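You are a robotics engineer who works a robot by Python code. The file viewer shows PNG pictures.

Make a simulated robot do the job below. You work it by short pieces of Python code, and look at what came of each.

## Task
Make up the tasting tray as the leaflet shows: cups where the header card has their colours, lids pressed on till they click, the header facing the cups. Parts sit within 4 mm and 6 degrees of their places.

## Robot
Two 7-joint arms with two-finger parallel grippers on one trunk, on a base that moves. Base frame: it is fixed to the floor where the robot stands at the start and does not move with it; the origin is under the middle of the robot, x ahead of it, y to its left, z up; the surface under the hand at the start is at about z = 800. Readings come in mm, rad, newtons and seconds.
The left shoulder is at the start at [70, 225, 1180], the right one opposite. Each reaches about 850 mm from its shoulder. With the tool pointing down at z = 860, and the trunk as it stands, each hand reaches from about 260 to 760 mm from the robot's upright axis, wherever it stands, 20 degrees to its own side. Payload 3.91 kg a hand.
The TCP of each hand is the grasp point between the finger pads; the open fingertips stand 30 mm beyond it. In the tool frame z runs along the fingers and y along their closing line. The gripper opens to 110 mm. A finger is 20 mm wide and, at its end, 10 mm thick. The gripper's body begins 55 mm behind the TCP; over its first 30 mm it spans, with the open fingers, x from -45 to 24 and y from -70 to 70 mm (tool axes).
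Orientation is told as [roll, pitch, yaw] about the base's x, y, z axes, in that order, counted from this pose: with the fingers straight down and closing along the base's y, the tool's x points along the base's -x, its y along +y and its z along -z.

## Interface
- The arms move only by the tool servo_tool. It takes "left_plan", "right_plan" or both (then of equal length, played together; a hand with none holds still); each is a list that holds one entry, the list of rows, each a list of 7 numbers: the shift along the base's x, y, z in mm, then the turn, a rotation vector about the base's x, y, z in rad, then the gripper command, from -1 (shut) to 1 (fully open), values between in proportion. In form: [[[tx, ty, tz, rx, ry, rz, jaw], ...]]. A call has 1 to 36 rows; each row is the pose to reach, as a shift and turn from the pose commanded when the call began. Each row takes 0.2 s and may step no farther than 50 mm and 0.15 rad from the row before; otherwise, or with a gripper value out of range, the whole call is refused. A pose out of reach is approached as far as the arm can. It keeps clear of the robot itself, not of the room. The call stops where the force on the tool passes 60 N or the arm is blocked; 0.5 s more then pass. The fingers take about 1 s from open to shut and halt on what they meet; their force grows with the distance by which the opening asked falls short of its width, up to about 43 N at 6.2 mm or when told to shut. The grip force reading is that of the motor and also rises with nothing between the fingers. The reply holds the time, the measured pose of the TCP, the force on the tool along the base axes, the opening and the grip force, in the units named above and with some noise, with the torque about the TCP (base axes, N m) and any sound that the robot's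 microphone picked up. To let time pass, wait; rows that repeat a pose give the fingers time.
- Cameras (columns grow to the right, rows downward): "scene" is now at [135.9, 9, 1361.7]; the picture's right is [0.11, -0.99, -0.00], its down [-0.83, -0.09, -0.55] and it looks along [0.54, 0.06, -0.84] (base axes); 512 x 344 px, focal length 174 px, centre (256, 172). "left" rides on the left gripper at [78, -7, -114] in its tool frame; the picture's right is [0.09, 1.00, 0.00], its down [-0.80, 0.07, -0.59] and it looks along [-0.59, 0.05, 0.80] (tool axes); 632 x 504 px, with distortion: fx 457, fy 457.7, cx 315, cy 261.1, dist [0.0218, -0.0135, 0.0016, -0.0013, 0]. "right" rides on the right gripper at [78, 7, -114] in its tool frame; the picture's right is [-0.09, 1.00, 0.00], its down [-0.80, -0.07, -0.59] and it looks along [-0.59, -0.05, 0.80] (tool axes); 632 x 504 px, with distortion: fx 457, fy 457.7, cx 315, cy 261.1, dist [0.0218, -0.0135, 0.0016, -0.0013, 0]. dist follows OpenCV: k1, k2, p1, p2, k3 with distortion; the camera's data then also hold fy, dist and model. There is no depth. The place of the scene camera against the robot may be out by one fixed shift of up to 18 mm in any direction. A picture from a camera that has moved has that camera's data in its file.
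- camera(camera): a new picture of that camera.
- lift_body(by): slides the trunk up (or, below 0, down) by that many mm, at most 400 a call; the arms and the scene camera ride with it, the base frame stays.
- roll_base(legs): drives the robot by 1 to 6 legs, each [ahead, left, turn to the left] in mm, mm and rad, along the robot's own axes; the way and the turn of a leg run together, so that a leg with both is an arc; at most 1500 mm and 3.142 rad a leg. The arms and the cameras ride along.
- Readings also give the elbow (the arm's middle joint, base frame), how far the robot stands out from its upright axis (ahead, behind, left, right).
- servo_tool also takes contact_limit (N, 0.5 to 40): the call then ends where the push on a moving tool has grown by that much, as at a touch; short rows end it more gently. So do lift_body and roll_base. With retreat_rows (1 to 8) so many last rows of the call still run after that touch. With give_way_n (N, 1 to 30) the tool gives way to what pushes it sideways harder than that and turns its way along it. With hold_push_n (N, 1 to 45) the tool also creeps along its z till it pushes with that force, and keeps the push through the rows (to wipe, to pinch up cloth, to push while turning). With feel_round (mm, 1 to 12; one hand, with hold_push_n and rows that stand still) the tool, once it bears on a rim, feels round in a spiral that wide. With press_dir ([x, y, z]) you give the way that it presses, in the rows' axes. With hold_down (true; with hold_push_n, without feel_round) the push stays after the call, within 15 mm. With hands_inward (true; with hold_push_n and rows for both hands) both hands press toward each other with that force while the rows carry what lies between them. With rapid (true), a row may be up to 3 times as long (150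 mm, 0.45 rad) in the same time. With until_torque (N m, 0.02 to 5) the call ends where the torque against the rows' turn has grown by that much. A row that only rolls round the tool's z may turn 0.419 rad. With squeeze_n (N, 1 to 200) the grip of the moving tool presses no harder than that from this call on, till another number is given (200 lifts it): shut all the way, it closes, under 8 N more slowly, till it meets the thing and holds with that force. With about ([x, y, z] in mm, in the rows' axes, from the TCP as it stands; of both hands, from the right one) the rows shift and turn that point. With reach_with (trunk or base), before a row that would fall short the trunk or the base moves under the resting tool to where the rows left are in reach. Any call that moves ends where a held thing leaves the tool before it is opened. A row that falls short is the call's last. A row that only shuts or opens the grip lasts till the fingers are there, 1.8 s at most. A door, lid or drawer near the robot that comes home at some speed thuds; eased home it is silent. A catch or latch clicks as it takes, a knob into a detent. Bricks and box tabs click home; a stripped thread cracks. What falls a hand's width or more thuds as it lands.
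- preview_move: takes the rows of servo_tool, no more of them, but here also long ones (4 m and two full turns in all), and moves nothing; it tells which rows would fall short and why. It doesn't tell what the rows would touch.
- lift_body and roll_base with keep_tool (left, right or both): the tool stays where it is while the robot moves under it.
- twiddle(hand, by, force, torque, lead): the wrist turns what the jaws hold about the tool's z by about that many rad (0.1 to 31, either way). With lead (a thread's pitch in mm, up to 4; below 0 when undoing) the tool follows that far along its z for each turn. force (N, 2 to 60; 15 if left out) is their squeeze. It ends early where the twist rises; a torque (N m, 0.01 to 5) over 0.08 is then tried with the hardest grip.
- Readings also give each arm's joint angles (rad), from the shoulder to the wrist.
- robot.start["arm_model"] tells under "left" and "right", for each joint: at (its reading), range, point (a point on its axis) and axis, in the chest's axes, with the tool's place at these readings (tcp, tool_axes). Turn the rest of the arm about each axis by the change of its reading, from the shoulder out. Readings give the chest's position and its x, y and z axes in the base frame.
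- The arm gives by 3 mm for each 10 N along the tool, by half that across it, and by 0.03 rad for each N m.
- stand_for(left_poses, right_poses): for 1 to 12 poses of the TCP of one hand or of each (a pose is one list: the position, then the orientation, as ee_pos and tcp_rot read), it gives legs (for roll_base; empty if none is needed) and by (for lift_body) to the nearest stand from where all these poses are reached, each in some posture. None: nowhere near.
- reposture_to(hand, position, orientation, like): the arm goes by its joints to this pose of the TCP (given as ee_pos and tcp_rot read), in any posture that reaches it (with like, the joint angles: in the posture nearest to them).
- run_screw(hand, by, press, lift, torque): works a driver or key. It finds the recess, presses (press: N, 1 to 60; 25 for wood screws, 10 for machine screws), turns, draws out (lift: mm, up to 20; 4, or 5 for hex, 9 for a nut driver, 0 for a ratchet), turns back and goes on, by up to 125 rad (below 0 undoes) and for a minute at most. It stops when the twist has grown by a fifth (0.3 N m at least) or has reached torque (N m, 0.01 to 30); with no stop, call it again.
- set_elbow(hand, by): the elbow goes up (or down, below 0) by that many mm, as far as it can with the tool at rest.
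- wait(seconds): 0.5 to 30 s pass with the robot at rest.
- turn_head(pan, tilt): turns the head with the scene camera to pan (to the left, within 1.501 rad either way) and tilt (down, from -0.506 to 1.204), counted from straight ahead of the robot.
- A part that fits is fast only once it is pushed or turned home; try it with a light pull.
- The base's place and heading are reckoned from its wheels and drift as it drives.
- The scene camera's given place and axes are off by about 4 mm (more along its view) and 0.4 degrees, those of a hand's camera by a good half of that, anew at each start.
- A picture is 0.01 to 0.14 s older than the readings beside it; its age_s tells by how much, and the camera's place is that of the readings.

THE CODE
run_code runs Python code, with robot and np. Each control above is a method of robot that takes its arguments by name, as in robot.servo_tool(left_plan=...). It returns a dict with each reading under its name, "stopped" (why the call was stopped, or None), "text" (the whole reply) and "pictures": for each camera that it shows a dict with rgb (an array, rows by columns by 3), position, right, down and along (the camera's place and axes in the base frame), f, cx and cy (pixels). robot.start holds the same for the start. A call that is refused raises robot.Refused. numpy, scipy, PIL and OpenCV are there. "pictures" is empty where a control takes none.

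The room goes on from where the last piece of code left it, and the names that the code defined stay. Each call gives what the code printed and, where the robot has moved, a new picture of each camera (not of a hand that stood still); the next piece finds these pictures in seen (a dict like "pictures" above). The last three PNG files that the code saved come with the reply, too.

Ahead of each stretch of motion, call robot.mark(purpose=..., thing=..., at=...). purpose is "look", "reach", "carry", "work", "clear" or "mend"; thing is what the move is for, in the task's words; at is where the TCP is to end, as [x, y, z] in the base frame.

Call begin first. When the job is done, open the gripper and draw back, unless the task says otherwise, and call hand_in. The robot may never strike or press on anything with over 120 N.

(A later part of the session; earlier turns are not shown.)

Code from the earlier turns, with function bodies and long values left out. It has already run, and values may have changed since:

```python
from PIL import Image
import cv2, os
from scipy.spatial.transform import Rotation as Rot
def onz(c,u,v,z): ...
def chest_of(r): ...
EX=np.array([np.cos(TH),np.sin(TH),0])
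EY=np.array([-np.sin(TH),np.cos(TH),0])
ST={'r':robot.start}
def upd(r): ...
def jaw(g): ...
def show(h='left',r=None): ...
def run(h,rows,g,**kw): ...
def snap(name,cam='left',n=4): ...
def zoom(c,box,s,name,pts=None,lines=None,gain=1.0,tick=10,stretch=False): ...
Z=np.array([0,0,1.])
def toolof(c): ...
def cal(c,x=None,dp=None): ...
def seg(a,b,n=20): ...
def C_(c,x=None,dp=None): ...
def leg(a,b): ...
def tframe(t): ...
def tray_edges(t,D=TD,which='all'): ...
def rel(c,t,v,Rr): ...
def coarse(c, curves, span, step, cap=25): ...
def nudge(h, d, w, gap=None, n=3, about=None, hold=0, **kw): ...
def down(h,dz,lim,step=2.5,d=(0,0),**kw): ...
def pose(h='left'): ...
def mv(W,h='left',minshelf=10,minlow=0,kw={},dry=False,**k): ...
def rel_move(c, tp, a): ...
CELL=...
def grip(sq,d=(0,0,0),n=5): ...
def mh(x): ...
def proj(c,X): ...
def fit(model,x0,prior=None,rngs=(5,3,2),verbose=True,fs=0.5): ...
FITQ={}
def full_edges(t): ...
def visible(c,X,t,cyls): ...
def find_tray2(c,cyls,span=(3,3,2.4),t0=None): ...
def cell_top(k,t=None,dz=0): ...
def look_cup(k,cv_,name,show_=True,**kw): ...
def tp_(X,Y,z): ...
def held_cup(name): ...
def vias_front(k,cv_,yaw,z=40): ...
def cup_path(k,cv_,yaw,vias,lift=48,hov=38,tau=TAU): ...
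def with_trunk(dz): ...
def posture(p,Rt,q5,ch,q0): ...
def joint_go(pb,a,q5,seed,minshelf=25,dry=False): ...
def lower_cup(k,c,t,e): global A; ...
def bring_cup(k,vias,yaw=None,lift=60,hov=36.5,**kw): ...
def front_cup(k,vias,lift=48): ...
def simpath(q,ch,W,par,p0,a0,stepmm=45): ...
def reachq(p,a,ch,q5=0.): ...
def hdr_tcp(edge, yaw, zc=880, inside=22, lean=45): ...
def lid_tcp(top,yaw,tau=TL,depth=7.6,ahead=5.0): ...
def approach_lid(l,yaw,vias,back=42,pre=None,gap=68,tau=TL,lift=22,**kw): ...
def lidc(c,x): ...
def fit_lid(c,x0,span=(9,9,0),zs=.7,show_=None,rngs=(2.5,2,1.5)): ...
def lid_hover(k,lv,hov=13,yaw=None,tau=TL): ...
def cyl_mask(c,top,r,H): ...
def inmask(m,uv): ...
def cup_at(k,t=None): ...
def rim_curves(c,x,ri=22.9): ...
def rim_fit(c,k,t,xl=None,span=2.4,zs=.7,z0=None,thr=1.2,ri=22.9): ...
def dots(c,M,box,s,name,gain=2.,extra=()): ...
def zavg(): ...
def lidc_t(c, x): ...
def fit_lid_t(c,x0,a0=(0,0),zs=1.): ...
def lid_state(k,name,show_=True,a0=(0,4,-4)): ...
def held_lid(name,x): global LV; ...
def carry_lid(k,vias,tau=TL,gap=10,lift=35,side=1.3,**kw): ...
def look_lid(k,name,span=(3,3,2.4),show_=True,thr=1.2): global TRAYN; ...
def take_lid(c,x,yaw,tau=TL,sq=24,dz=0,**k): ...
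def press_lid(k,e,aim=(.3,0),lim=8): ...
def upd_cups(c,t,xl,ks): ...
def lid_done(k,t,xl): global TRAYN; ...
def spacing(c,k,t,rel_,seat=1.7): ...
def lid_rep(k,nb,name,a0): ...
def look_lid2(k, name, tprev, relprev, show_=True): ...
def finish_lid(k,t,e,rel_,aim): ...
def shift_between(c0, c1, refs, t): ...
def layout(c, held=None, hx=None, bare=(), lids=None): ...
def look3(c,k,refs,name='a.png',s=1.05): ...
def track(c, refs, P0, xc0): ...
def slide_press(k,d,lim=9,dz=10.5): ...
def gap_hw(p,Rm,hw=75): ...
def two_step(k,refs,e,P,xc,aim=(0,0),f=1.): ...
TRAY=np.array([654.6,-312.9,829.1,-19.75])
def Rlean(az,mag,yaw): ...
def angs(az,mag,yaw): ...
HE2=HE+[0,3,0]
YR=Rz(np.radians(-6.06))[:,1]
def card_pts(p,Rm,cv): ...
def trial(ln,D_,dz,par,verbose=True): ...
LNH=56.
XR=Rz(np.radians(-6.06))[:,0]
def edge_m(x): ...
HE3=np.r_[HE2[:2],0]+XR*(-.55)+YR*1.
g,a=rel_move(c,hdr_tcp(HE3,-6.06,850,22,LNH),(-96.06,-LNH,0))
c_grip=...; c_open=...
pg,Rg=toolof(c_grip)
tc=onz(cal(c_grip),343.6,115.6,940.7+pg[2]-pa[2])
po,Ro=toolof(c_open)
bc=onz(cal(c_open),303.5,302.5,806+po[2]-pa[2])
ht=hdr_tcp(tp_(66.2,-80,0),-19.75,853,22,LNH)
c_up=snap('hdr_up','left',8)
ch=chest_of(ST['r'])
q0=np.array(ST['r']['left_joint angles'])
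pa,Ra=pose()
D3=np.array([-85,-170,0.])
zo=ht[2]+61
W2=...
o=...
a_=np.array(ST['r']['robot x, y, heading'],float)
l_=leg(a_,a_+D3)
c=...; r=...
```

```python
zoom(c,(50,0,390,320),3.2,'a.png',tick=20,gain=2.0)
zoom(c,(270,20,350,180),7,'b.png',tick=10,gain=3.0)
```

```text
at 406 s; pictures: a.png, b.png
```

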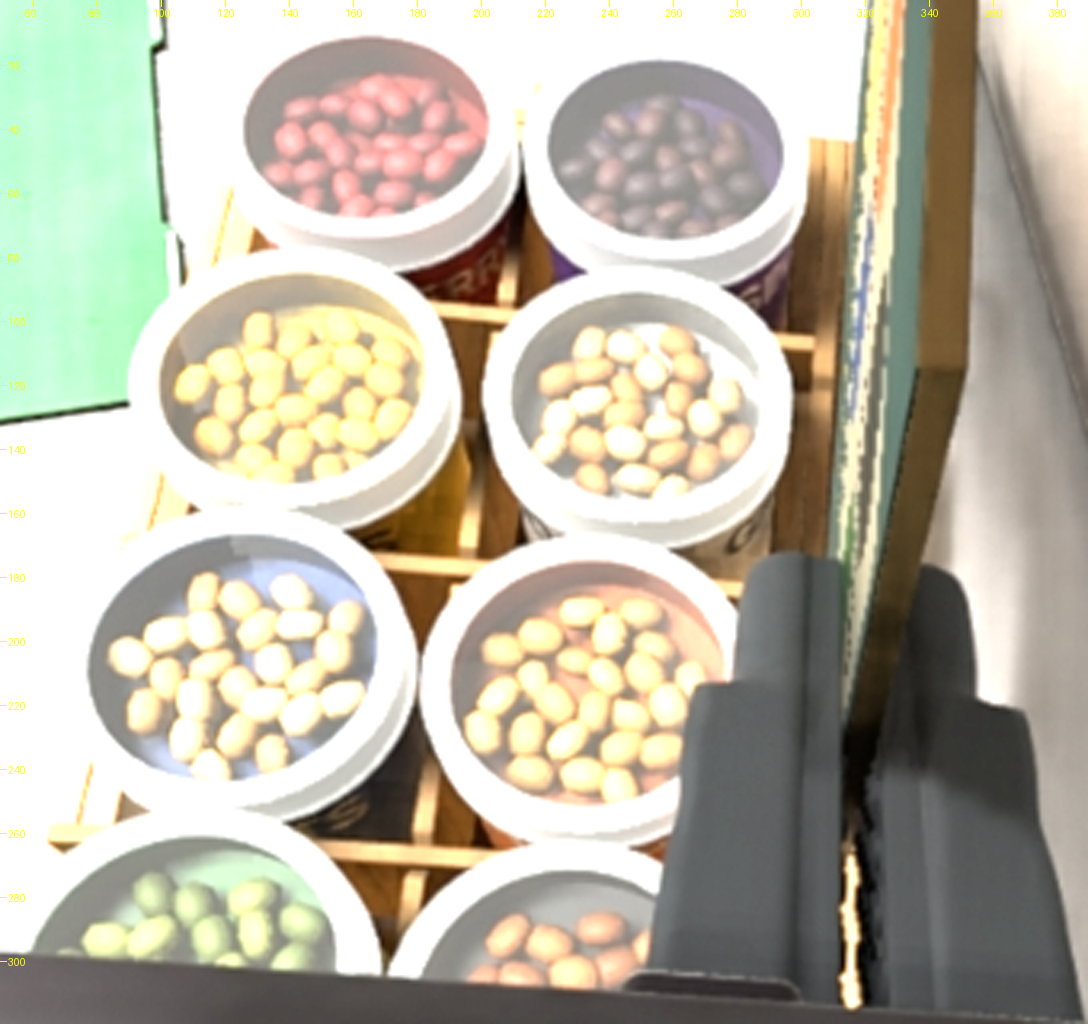

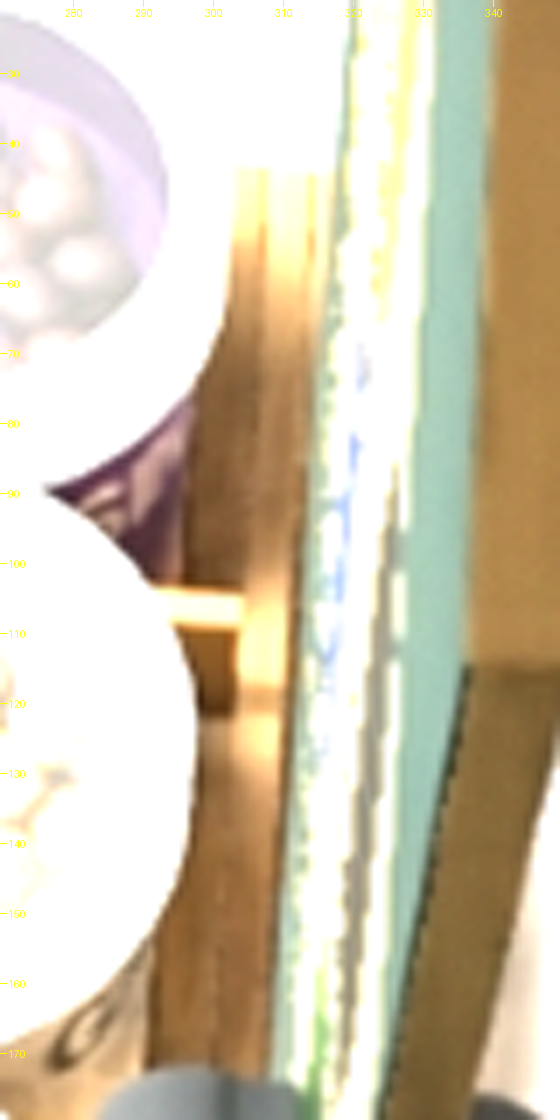

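```python
CB=np.array([-57.29,0.0,35.72]); CT=np.array([54.09,0.0,-40.04])
up_=(CT-CB)/np.linalg.norm(CT-CB); ex_=np.array([0,1.,0]); ey_=np.cross(up_,ex_); RC=np.c_[ex_,ey_,up_]; print(RC.round(3),np.linalg.norm(CT-CB))
# card's faces in the tool frame from its bottom edge, top edge and end face
def card_m(c,x):
    p,Rm=toolof(c); f=lambda s,Y,z:p+Rm@(CB+RC@[s+x[0]+x[1]*Y/1000+x[2]*z/1000,Y,z]); L=lambda a,b,n:seg(f(*a),f(*b),n); h=x[3]/2
    return [(C_(c),L((-h,72,0),(-h,158,0),20),dict(thr=3)),(C_(c),L((-h,2,134.7),(-h,30,134.7),14),dict(thr=3)),(C_(c),L((h,2,134.7),(h,30,134.7),14),dict(thr=3)),(C_(c),L((-h,0,92),(-h,0,132),12),dict(thr=3)),(C_(c),L((h,0,92),(h,0,132),12),dict(thr=3))]
for cc_ in (c_up,c):
    xk=fit(lambda x:card_m(cc_,x),[0,0,0,3.],prior=lambda x:[x[1]/8,x[2]/8],rngs=(2,1.5,1.5)); print(xk,FITQ)
def tray_hdr(c,t0,span=(3,3,2.4),lids_first=False):
    t0=np.array(t0[:4],float)
    if lids_first:
        cur=[X for j in CELL if j not in('green','black') for X in lidc(c,cup_at(j,t0)+Z*2)[:3]]; b=coarse(c,cur,(10,10,3),(.8,.8,1.5),cap=8); t0[:3]+=b[1:]; print('coarse',b)
    cyl=[(cup_at(j,t0)+Z*2,27.7,11) for j in CELL]+[(cup_at(j,t0),25,47) for j in CELL]
    p,Rm=toolof(c); E=full_edges(t0); cm=np.zeros((1008,1264),np.uint8)
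    Kc=np.array([p+Rm@(CB+RC@[s,Y,z]) for s in(-2.1,2.1) for Y,z in((0,0),(160,0),(160,20),(35,135),(0,135))]); cv2.fillConvexPoly(cm,cv2.convexHull((proj(cal(c),Kc)*2).astype(np.int32)),1)
    V={k:visible(c,X,t0,cyl)&~inmask(cm>0,proj(cal(c),X)) for k,X in E.items()}; V={k:v for k,v in V.items() if v.sum()>=2}
    b=coarse(c,[E[k][V[k]] for k in V],span,(.5,.5,.8),cap=10); t1=t0+[*b[1:],0]
    def m(x):
        cc=C_(c,dp=np.r_[0,0,0,x[4:6],0]); E=full_edges(x[:4]); return [(cc,E[k],dict(thr=3,vis=V[k])) for k in V]
    x=fit(m,np.r_[t1,0,0],prior=lambda x:np.r_[x[4:6]/1.5,(x[2]-829.2)/1.5,(x[3]-t0[3])/.4],rngs=(2,1.5,1.5),verbose=False); print('   tray',x,FITQ,list(V))
    b_,w_=rel(c,x,CB,RC); l_,_=rel(c,x,CB+RC@[0,160,0],RC); print('   right corner',b_-[66.16,-80,0],'left corner',l_-[66.16,80,0],'turn mrad',w_)
    return x,m,b_-[66.16,-80,0],l_-[66.16,80,0],w_
t,m,er,el,w_=tray_hdr(c,TRAY,lids_first=True)
dots(c,m(t),(50,0,390,320),3.2,'a.png',extra=[X for _,X,_ in card_m(c,xk)])
```

```text
[[ 0.    0.56  0.83]
 [ 1.   -0.    0.  ]
 [ 0.    0.83 -0.56]] 134.70368220653805
n [14, 12, 12, 3, 3] 
rms [0.24 0.15 0.52 0.35 0.19]
[-0.05  2.66 -0.28  2.89] {'n': 44, 'med': 0.17718292431089672}
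n [11, 12, 11, 4, 5] 
rms [0.27 0.35 0.11 0.23 0.13]
[-0.14  2.9   0.36  2.86] {'n': 43, 'med': 0.11689797431086006}
coarse [ 7.33 -0.4  -2.   -1.5 ]
   tray [ 654.22 -315.73  828.74  -19.61    0.04   -0.15] {'n': 48, 'med': 0.1844752467775363} ['fo1', 'fo2', 'bi3', 'fo3', 'dl0-2', 'dl1-2', 'dl2-2', 'dl3-2', 'ds-54-56-2', 'ds0-56-2', 'dl12', 'dl22', 'dl32', 'ds-54-562', 'ds-5442', 'ds0-562', 'ds54-562']
   right corner [-2.29  3.01 42.18] left corner [-1.53  2.99 44.72] turn mrad [15.85 -0.13 -4.71]
at 406 s; pictures: a.png
```

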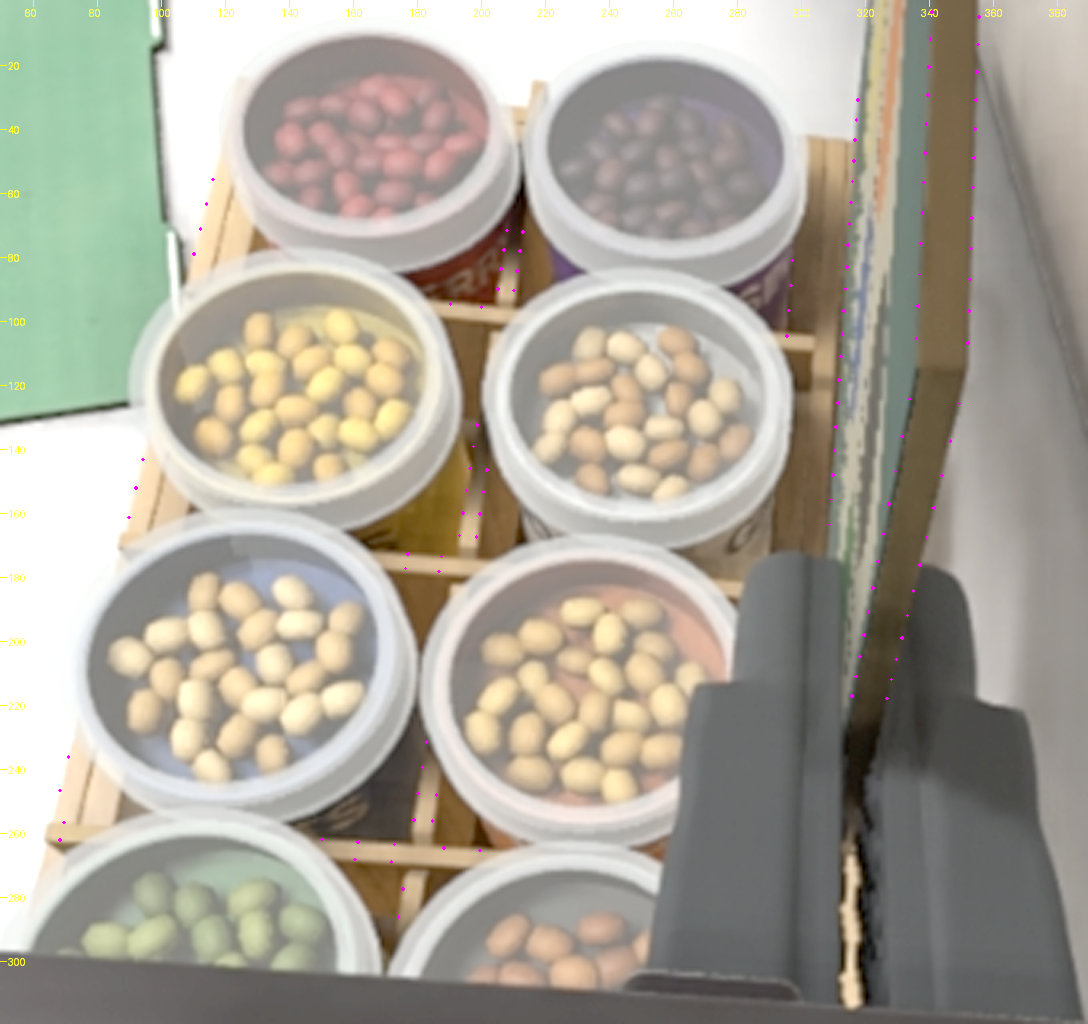

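```python
RC=RC@Rot.from_rotvec([0,0,-.0028]).as_matrix(); CB=CB+np.array([0,-.1,0])
b_,w_=rel(c,t,CB,RC); er=b_-[66.16,-80,0]; AT=tframe(t)[1]; print(er,w_)
def hdr_move(er,w_,goal,wgoal,n,**kw):
    p,Rm=pose(); return nudge('left',AT@(np.array(goal,float)-er),AT@(np.array(wgoal,float)-w_),n=n,about=Rm@CB,**kw)
r=hdr_move(er,w_,(0,2.6,6),(46,0,0),6,contact_limit=4)
c=snap('near_hdr','left',8); t,m,er,el,w_=tray_hdr(c,t)
dots(c,m(t),(150,0,390,200),5,'a.png',extra=[tray_edges(t)['h1']])
```

```text
[-2.39  3.01 42.18] [15.85 -0.11 -7.51]
left t 407.9 pos [689.8, -411.0, 901.8] rpy [   0.1   58.4 -109.5] F [-0.4, -0.3, -1.0] M [-0.04, 0.03, 0.0] gap 2.0 42.8 stop None
   q [ 0.89  0.57 -0.72  0.81 -0.26 -1.85 -0.99] elbow [370.4, -324.1, 1070.3] J5z 1026 shelf 66 chest [-82.7, -431.4, 1220.6]
   !! ["left joints allow a turn about the tool's z of: [2.793, -0.524]"]
   tray [ 653.19 -315.3   828.    -19.52   -0.25   -0.76] {'n': 58, 'med': 0.3045272377458357} ['fo1', 'bi2', 'fo2', 'bi3', 'fo3', 'h1', 'dl1-2', 'dl2-2', 'dl3-2', 'ds-54-56-2', 'ds0-56-2', 'dl12', 'dl22', 'dl32', 'ds-54-562', 'ds0-562', 'ds042', 'ds54-562']
   right corner [1.34 2.95 6.15] left corner [ 2.04  2.78 13.46] turn mrad [45.67 -2.07 -4.4 ]
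at 408 s; pictures: scene, left, a.png
```

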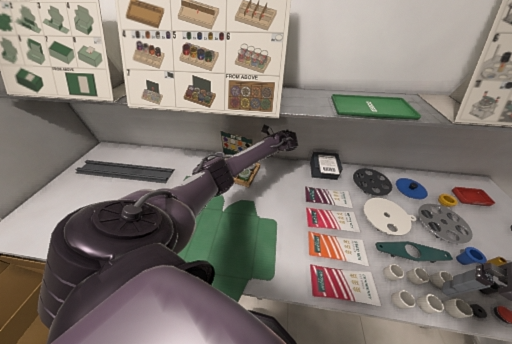

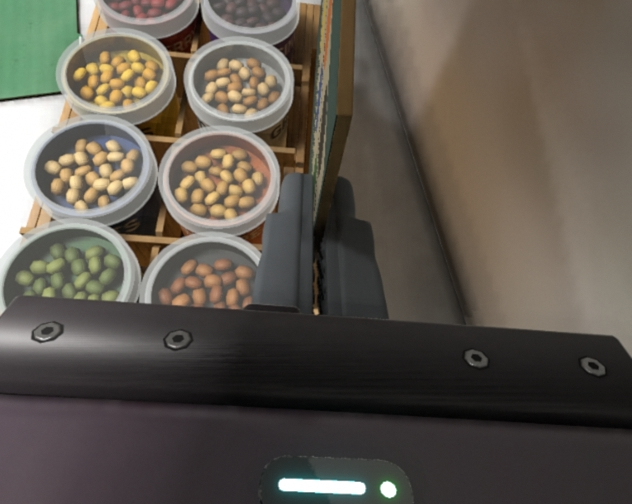

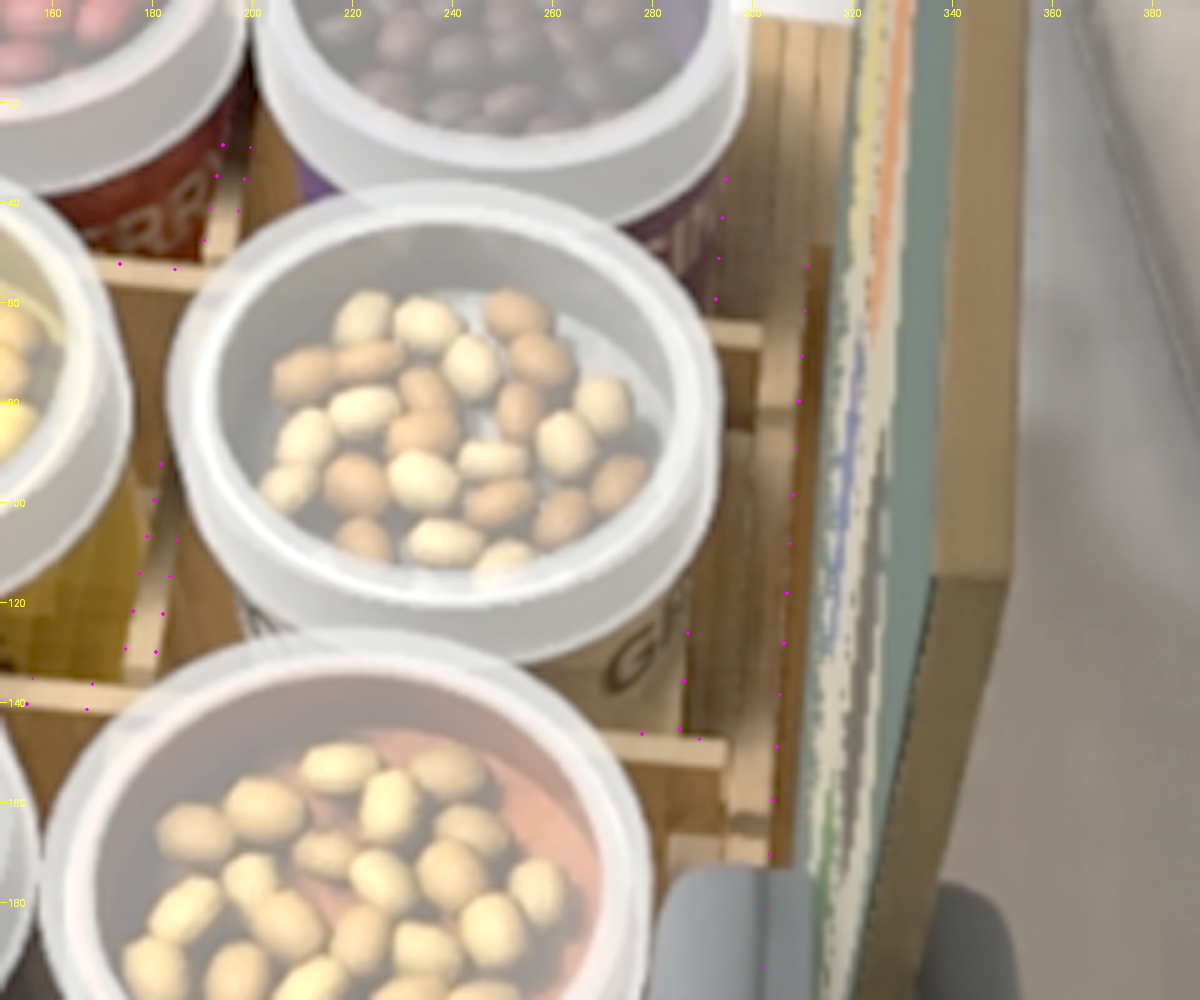

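```python
def slot_direct(c,t):
    # the slot's front edge and far end, measured beside the card
    p,Rm=toolof(c); o,A_=tframe(t); cc=C_(c,dp=np.r_[0,0,0,t[4:6],0])
    def m(x):
        L=o+seg([64.07+x[0],-2,0],[64.07+x[1],77,0],26)@A_.T; uv=proj(cc,L); return [(cc,L,dict(thr=2,vis=uv[:,1]<168,sign=0))]
    x=fit(m,[0,0],rngs=(1.5,1.2),verbose=False); print('   h1 shift at Y=-2, 77:',x,FITQ); return x
hx=slot_direct(c,t)
print('slot end',tframe(t)[1].T@(onz(C_(c,dp=np.r_[0,0,0,t[4:6],0]),313.5,48.3,t[2])-t[:3]))
AT=tframe(t)[1]; p,Rm=pose()
d=AT@[-1.2,-.3,0]; wv=AT@[0,0,.0035]; ab=Rm@CB; d=d-np.cross(wv,ab)
rows=[[*map(float,d*f-Z*z),*map(float,wv*f),-1.] for f,z in ((.7,.5),(1,1.5),(1,3),(1,5),(1,7),(1,9),(1,11),(1,12.5))]
robot.mark(purpose="work", thing="header card", at=[float(v) for v in p-Z*26])
r=run('left',rows,0,contact_limit=4)
c=snap('touch_hdr','left',8); t,m,er,el,w_=tray_hdr(c,t); hx=slot_direct(c,t)
zoom(c,(270,0,370,180),6,'a.png',tick=10,gain=2.2)
```

```text
h1 shift at Y=-2, 77: [-0.28 -0.18] {'n': 25, 'med': 0.26081940886277033}
slot end [65.34 81.76  0.  ]
left t 409.6 pos [689.4, -409.5, 898.1] rpy [  -0.5   58.8 -109.5] F [-0.1, 0.5, -0.6] M [-0.05, 0.01, 0.0] gap 2.0 43.2 stop stopped in row 6 (left hand): the force on the tool changed by as much as was asked; the commanded pose now lies on the row's line, as far along as the tool got
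   q [ 0.9   0.56 -0.73  0.78 -0.26 -1.85 -0.98] elbow [368.9, -329.6, 1070.5] J5z 1021 shelf 71 chest [-82.8, -431.4, 1220.6]
   !! ["left joints allow a turn about the tool's z of: [2.793, -0.524]", "stopped in row 6 (left hand): the force on the tool changed by as much as was asked; the commanded pose now lies on the row's line, as far along as the tool got"]
   tray [ 654.27 -316.95  829.06  -19.64   -0.16   -0.28] {'n': 49, 'med': 0.2441486600632568} ['fo1', 'bi2', 'fo2', 'bi3', 'fo3', 'h1', 'dl1-2', 'dl2-2', 'dl3-2', 'ds-54-56-2', 'ds0-56-2', 'dl12', 'dl22', 'dl32', 'ds-54-562', 'ds0-562', 'ds042', 'ds54-562']
   right corner [0.08 3.77 0.82] left corner [-0.65  3.54  9.36] turn mrad [53.4   2.65  4.68]
   h1 shift at Y=-2, 77: [0.65 0.55] {'n': 11, 'med': 0.1077455621372704}
at 410 s; pictures: scene, left, a.png
```

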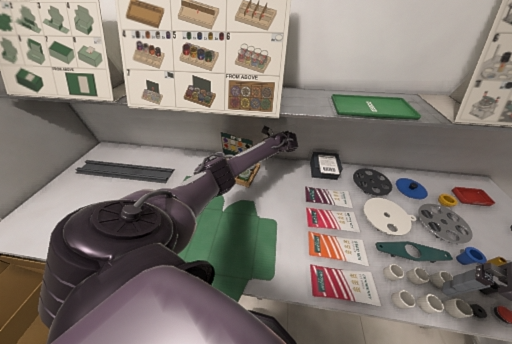

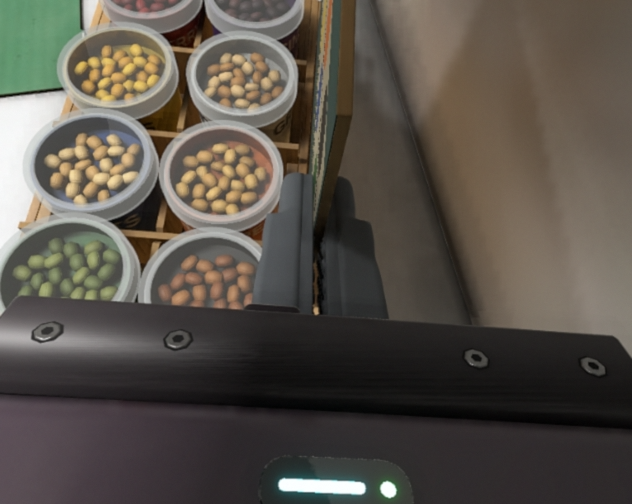

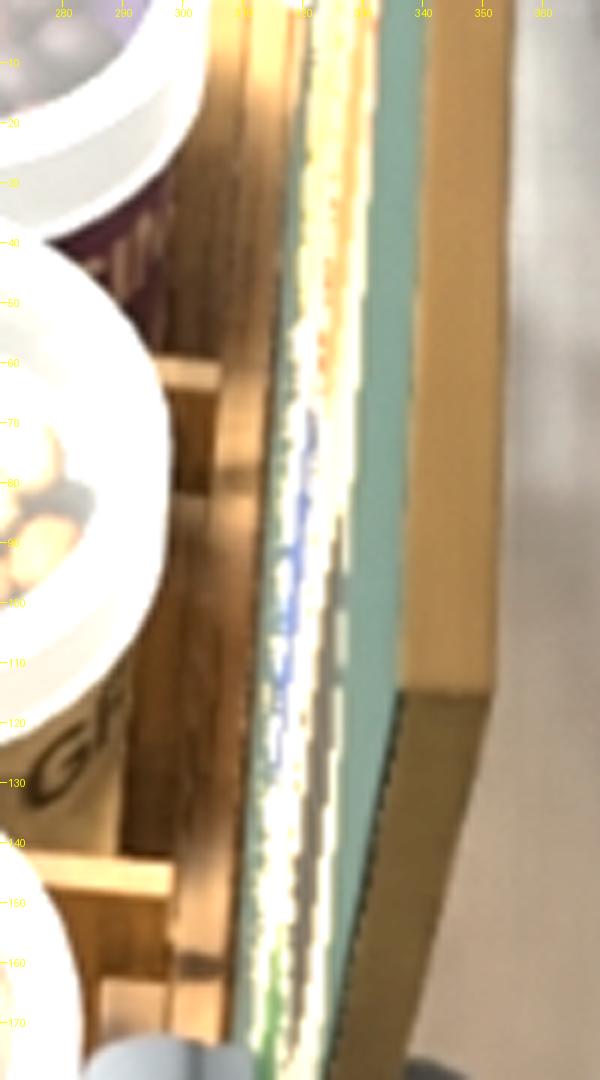

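```python
AT=tframe(t)[1]; d=AT@[0.,-1.2,0]
rows=[[*map(float,d*f-Z*z),0,0,0,-1.] for f,z in ((.6,.3),(1,1.),(1,2),(1,3.5),(1,5),(1,6.5),(1,8))]
r=run('left',rows,0,contact_limit=4.5)
c=snap('touch2_hdr','left',8); t,m,er,el,w_=tray_hdr(c,t); hx=slot_direct(c,t)
zoom(c,(270,0,370,180),6,'a.png',tick=10,gain=2.2)
```

```text
left t 411.1 pos [690.8, -411.9, 897.4] rpy [  -0.5   58.8 -109.5] F [0.7, -0.2, 0.8] M [-0.05, 0.08, -0.01] gap 2.0 43.4 stop stopped in row 5 (left hand): the force on the tool changed by as much as was asked; the commanded pose now lies on the row's line, as far along as the tool got
   q [ 0.9   0.55 -0.74  0.78 -0.26 -1.85 -0.98] elbow [370.3, -330.6, 1069.2] J5z 1022 shelf 70 chest [-83.0, -431.4, 1220.5]
   !! ["left joints allow a turn about the tool's z of: [2.618, -0.524]", "stopped in row 5 (left hand): the force on the tool changed by as much as was asked; the commanded pose now lies on the row's line, as far along as the tool got"]
   tray [ 653.83 -315.73  829.96  -19.55   -0.41   -0.44] {'n': 44, 'med': 0.2672815489067663} ['fo1', 'bi2', 'fo2', 'bi3', 'fo3', 'dl1-2', 'dl2-2', 'dl3-2', 'ds-54-56-2', 'ds0-56-2', 'dl12', 'dl22', 'dl32', 'ds-54-562', 'ds0-562', 'ds042', 'ds54-562']
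   right corner [0.67 1.93 0.98] left corner [-0.13  1.7   9.43] turn mrad [52.79  3.75  5.13]
   h1 shift at Y=-2, 77: [-0.7   0.99] {'n': 11, 'med': 0.22184778747238357}
at 411 s; pictures: scene, a.png
```

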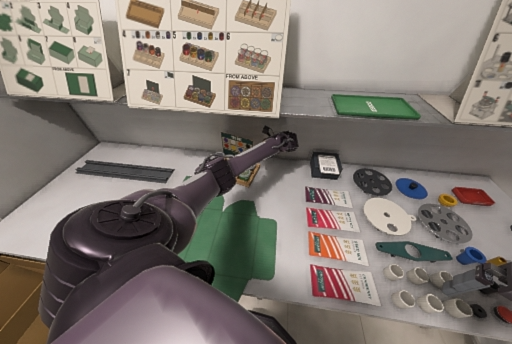

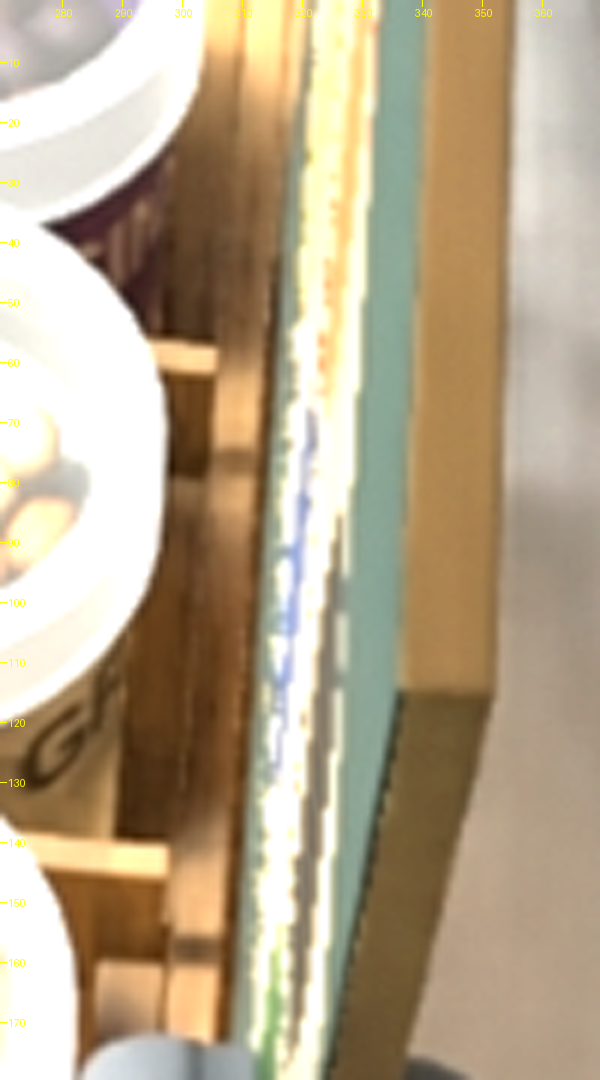

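```python
AT=tframe(t)[1]; d=AT@[-1.15,0.2,0]
rows=[[*map(float,d*f-Z*z),0,0,0,-1.] for f,z in ((.3,.3),(.6,.5),(1,.8),(1,1.2),(1,2.2),(1,3.5),(1,5),(1,6.5),(1,7.5))]
r=run('left',rows,0,contact_limit=5)
c=snap('touch3_hdr','left',8); t,m,er,el,w_=tray_hdr(c,t); hx=slot_direct(c,t)
zoom(c,(270,0,370,180),6,'a.png',tick=10,gain=2.2)
```

```text
left t 413.3 pos [689.0, -412.0, 888.6] rpy [   0.    59.1 -109.4] F [1.5, -0.3, -0.1] M [0.02, -0.13, -0.14] gap 2.0 42.2 stop None
   q [ 0.89  0.55 -0.74  0.78 -0.25 -1.84 -0.97] elbow [369.4, -332.2, 1065.2] J5z 1014 shelf 78 chest [-82.7, -431.6, 1220.6]
   !! ["left joints allow a turn about the tool's z of: [2.793, -0.524]"]
   tray [ 653.38 -316.6   827.41  -19.65   -0.01   -0.26] {'n': 36, 'med': 0.23605061192650378} ['fo1', 'bi2', 'bi3', 'dl1-2', 'dl2-2', 'dl3-2', 'ds-54-56-2', 'ds0-56-2', 'dl12', 'dl22', 'dl32', 'ds-54-562', 'ds0-562', 'ds042', 'ds54-562']
   right corner [-1.25  2.8  -7.05] left corner [-1.33  2.55  1.96] turn mrad [56.37  0.48  0.55]
   h1 shift at Y=-2, 77: [0.5  0.96] {'n': 15, 'med': 0.2599800757702453}
at 413 s; pictures: scene, left, a.png
```

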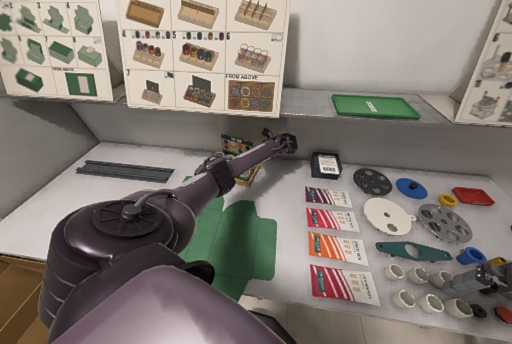

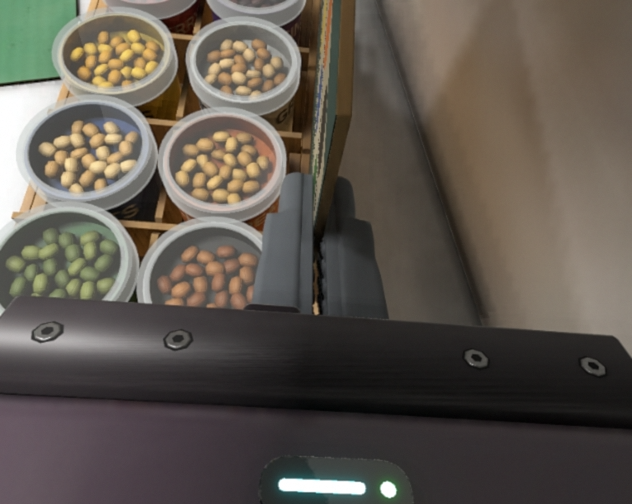

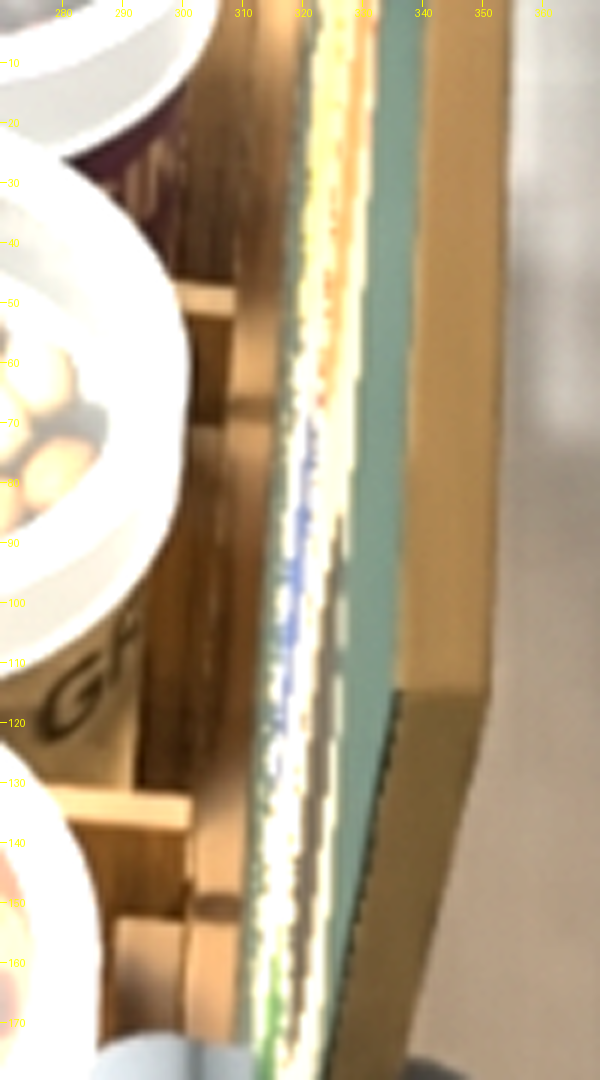

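```python
AT=tframe(t)[1]; p,Rm=pose(); ab=Rm@CB; rows=[]
for dx,dy,dz,wx in ((.4,-1.6,0,0),(.8,-3,0,0),(.8,-3,0,0),(.8,-3,-1,-12),(.8,-3,-2,-25),(.8,-3,-3,-38),(.8,-3,-4,-49),(.8,-3,-5,-54)):
    wv=AT@[wx/1000,0,0]; d=AT@[dx,dy,dz]-(Rot.from_rotvec(wv).as_matrix()@ab-ab); rows.append([*map(float,d),*map(float,wv),-1.])
r=run('left',rows,0,contact_limit=4.5)
c=snap('in_hdr','left',8); t,m,er,el,w_=tray_hdr(c,t)
zoom(c,(270,0,370,180),6,'a.png',tick=10,gain=2.2)
```

```text
left t 415.5 pos [690.3, -411.3, 885.2] rpy [  -0.3   55.9 -109.6] F [0.8, 0.1, -0.9] M [0.04, 0.0, 0.02] gap 2.0 43.9 stop None
   q [ 0.87  0.55 -0.68  0.79 -0.26 -1.82 -0.99] elbow [366.4, -324.2, 1062.0] J5z 1017 shelf 75 chest [-82.6, -431.3, 1220.6]
   !! ["left joints allow a turn about the tool's z of: [2.793, -0.524]"]
   tray [ 652.55 -317.32  829.81  -19.54   -0.35   -0.61] {'n': 35, 'med': 0.3236657997509364} ['fo1', 'bi2', 'fo2', 'bi3', 'dl1-2', 'dl2-2', 'ds-54-56-2', 'ds0-56-2', 'dl12', 'dl22', 'ds-54-562', 'ds0-562', 'ds042', 'ds54-562']
   right corner [ -0.72  -0.42 -11.47] left corner [ -0.87  -0.42 -11.39] turn mrad [0.5  3.3  0.89]
at 416 s; pictures: scene, left, a.png
```

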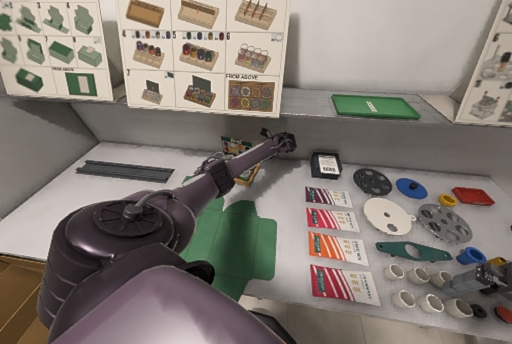

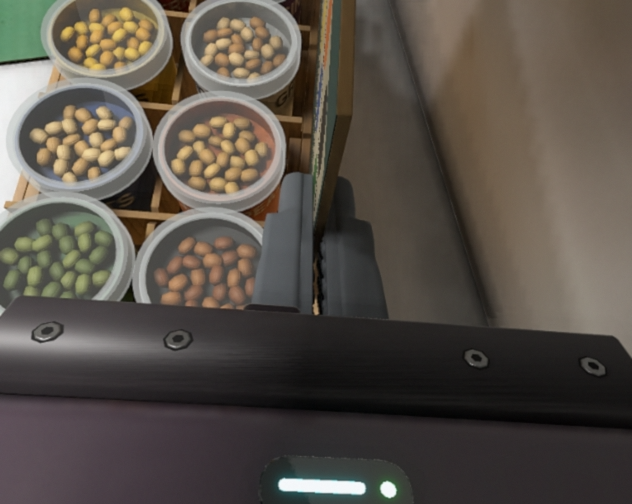

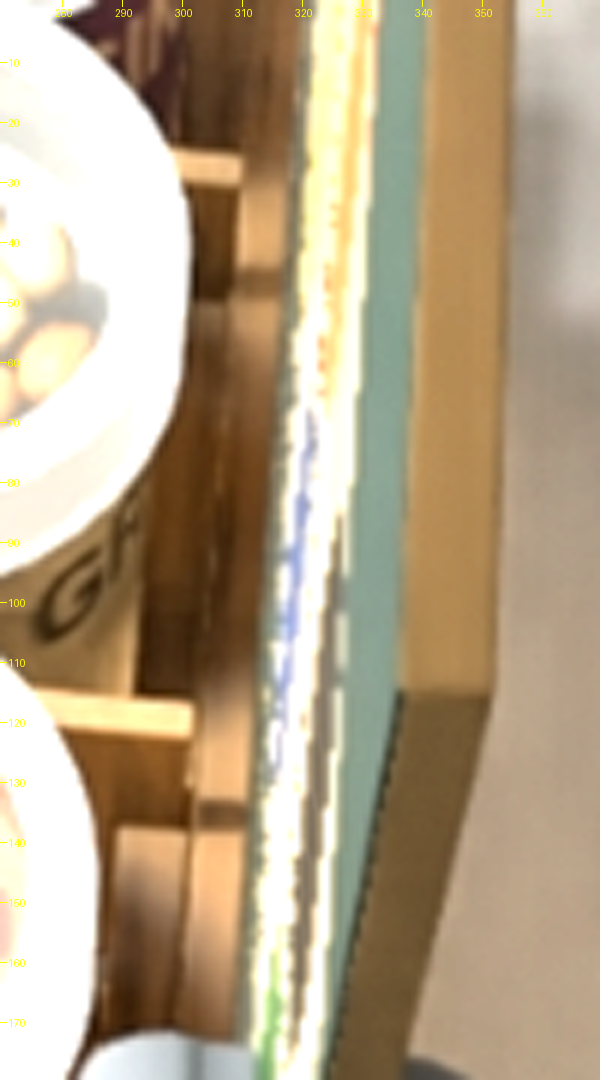

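```python
AT=tframe(t)[1]; d=AT@[.3,.2,0]
r=down('left',13.5,6,step=2.2,d=d[:2])
c=snap('seat_hdr','left',8); t,m,er,el,w_=tray_hdr(c,t)
cs=snap('sc_hdr','scene',8); zoom(cs,(205,115,305,200),10,'a.png',gain=1.6)
```

```text
left t 417.5 pos [689.2, -409.2, 877.9] rpy [  -0.1   56.  -109.5] F [-0.2, 1.2, 0.3] M [0.2, -0.06, 0.0] gap 2.0 42.8 stop stopped in row 7 (left hand): the force on the tool changed by as much as was asked; the commanded pose now lies on the row's line, as far along as the tool got
   q [ 0.88  0.54 -0.7   0.75 -0.25 -1.8  -0.98] elbow [368.2, -333.1, 1065.6] J5z 1011 shelf 81 chest [-83.0, -431.2, 1220.5]
   !! ["left joints allow a turn about the tool's z of: [2.618, -0.524]", "stopped in row 7 (left hand): the force on the tool changed by as much as was asked; the commanded pose now lies on the row's line, as far along as the tool got"]
   tray [ 651.81 -317.65  829.68  -19.59    0.04   -0.25] {'n': 30, 'med': 0.199454442080981} ['fo1', 'bi2', 'dl1-2', 'dl2-2', 'ds-54-56-2', 'ds0-56-2', 'dl12', 'dl22', 'ds-54-562', 'ds0-562', 'ds042']
   right corner [  0.26   0.25 -17.99] left corner [ -0.24   0.25 -17.42] turn mrad [3.57 1.53 3.11]
at 417 s; pictures: scene, left, a.png
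```

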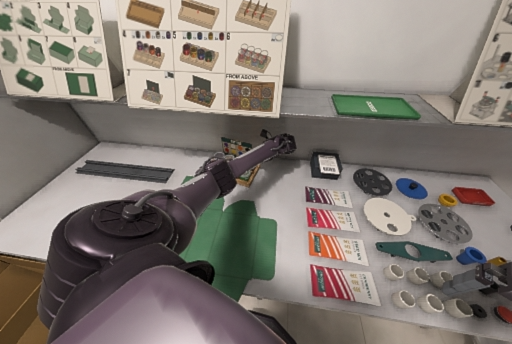

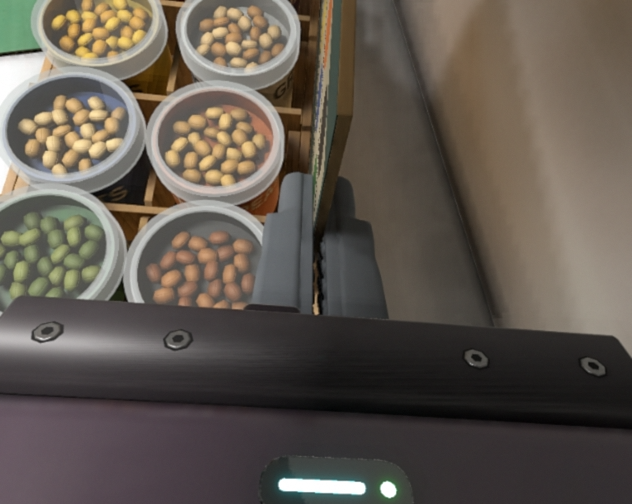

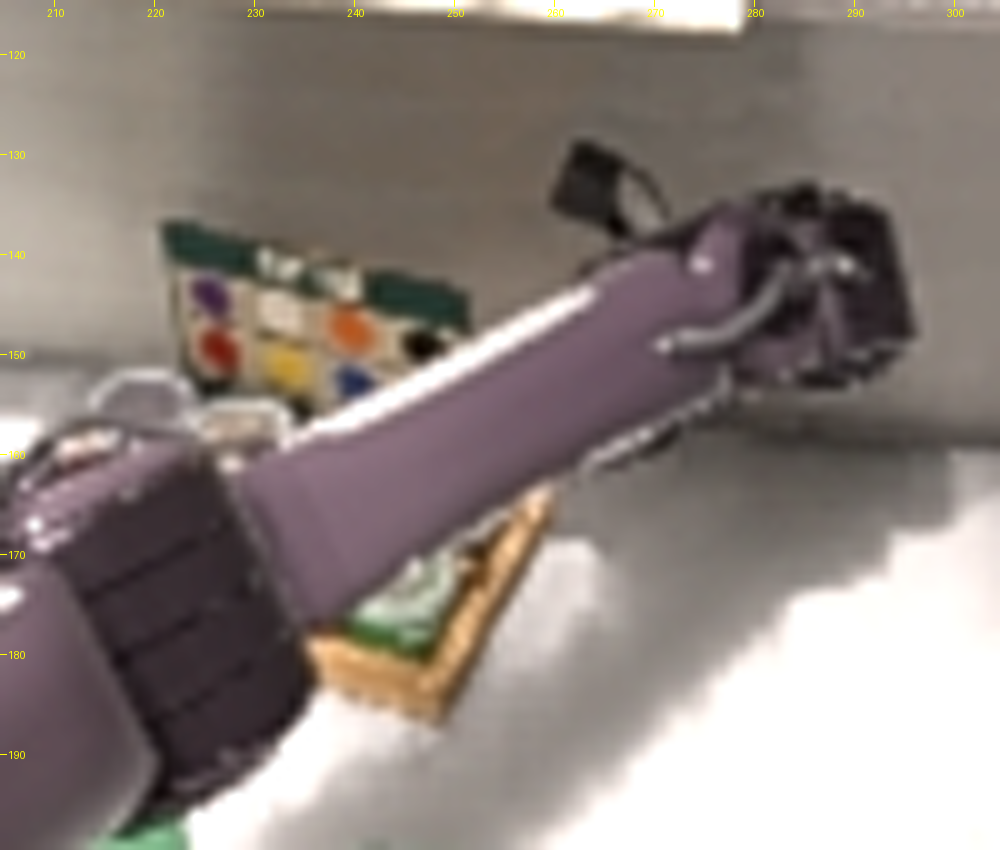

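```python
robot.mark(purpose="clear", thing="header card", at=[455,-480,915])
r=run('left',[[0,0,0,0,0,0,jaw(10)]]*2,10); c_rel=snap('rel_hdr','left',8)
ims=[np.array(zoom(x_,(290,60,370,320),4,None,tick=20,gain=2.2)) for x_ in (c,c_rel)]; Image.fromarray(np.hstack(ims)).save('a.png')
p,Rm=pose()
W=[(p-Rm[:,2]*52,None,16),(p-Rm[:,2]*70+[-55,0,0],angs(58,50,-108),60),(np.array([560,-478,922]),angs(30,42,-104),100),(np.array([455,-480,915]),angs(0,38,-100),110)]
mv(W,blend=[16,40,50],v=36,minlow=830,dry=True)
```

```text
left t 418.4 pos [689.3, -409.5, 877.7] rpy [   0.1   55.6 -109.2] F [-0.5, 0.9, 0.0] M [-0.01, -0.01, 0.02] gap 9.6 0.1 stop None
   q [ 0.88  0.54 -0.69  0.76 -0.25 -1.8  -0.98] elbow [366.2, -333.4, 1060.8] J5z 1011 shelf 81 chest [-82.8, -431.5, 1220.6]
   !! ["left joints allow a turn about the tool's z of: [2.618, -0.524]"]
sim: err 0.0 shelf 54 wall 662 lowest 851 elbowz 980 self 126 q [-0.16  0.7  -0.23  2.26  0.16 -1.6  -0.69] rows 12
NOT RUN every row is in reach 
 [0. 0. 0. 0. 0. 0. 0. 0. 0. 0. 0. 0.] 
 [ 80.  70.  57.  55.  56.  54.  62.  75.  88. 108. 126. 132.] 
 [856. 868. 881. 879. 876. 871. 867. 862. 858. 854. 852. 851.]
at 418 s; pictures: scene, left, a.png
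```

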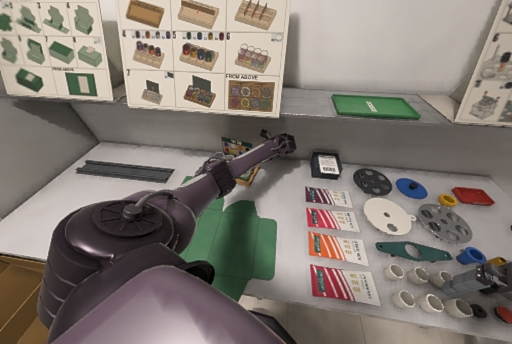

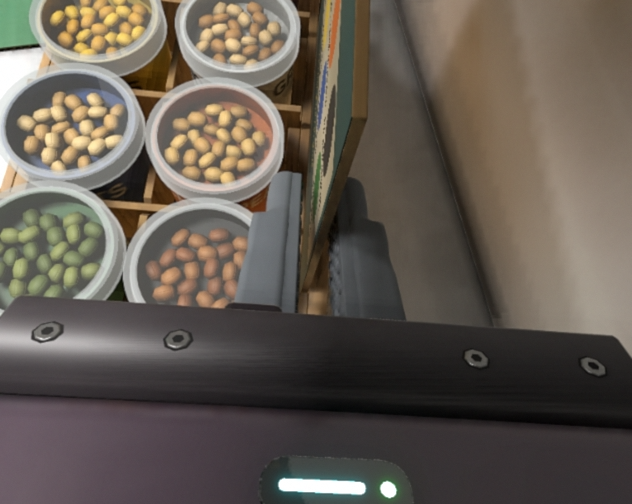

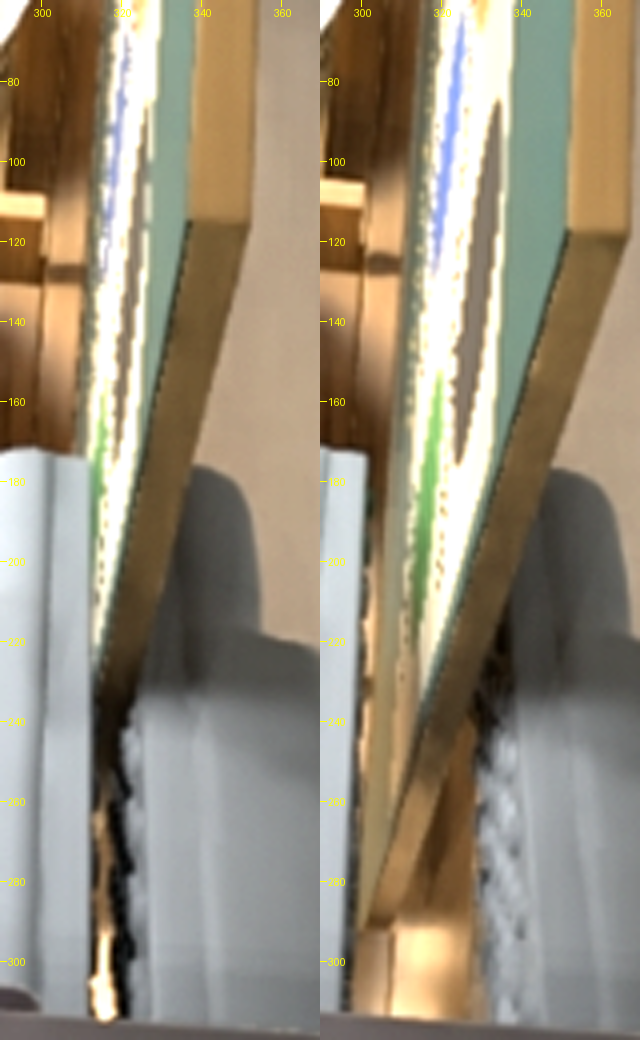

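```python
r=mv(W,blend=[16,40,50],v=34,minlow=830)
c=snap('final_l','left',8); cs=snap('final_s','scene',10)
zoom(cs,(195,115,285,200),11,'a.png',gain=1.5); zoom(c,(0,0,632,330),2,'b.png',tick=40,gain=1.6)
```

```text
sim: err 0.0 shelf 54 wall 662 lowest 851 elbowz 981 self 126 q [-0.16  0.7  -0.23  2.26  0.16 -1.6  -0.69] rows 12
left t 421.7 pos [453.8, -478.9, 913.4] rpy [ 37.6   6.4 -97.7] F [-0.5, -0.3, 0.3] M [-0.02, -0.01, 0.0] gap 107.8 0.0 stop None
   q [-0.17  0.69 -0.21  2.25  0.08 -1.6  -0.64] elbow [218.1, -147.5, 986.2] J5z 1043 shelf 176 chest [-84.9, -431.2, 1221.2]
   !! ["left joints allow a turn about the tool's z of: [3.142, -4.363]"]
at 422 s; pictures: scene, left, a.png, b.png
```

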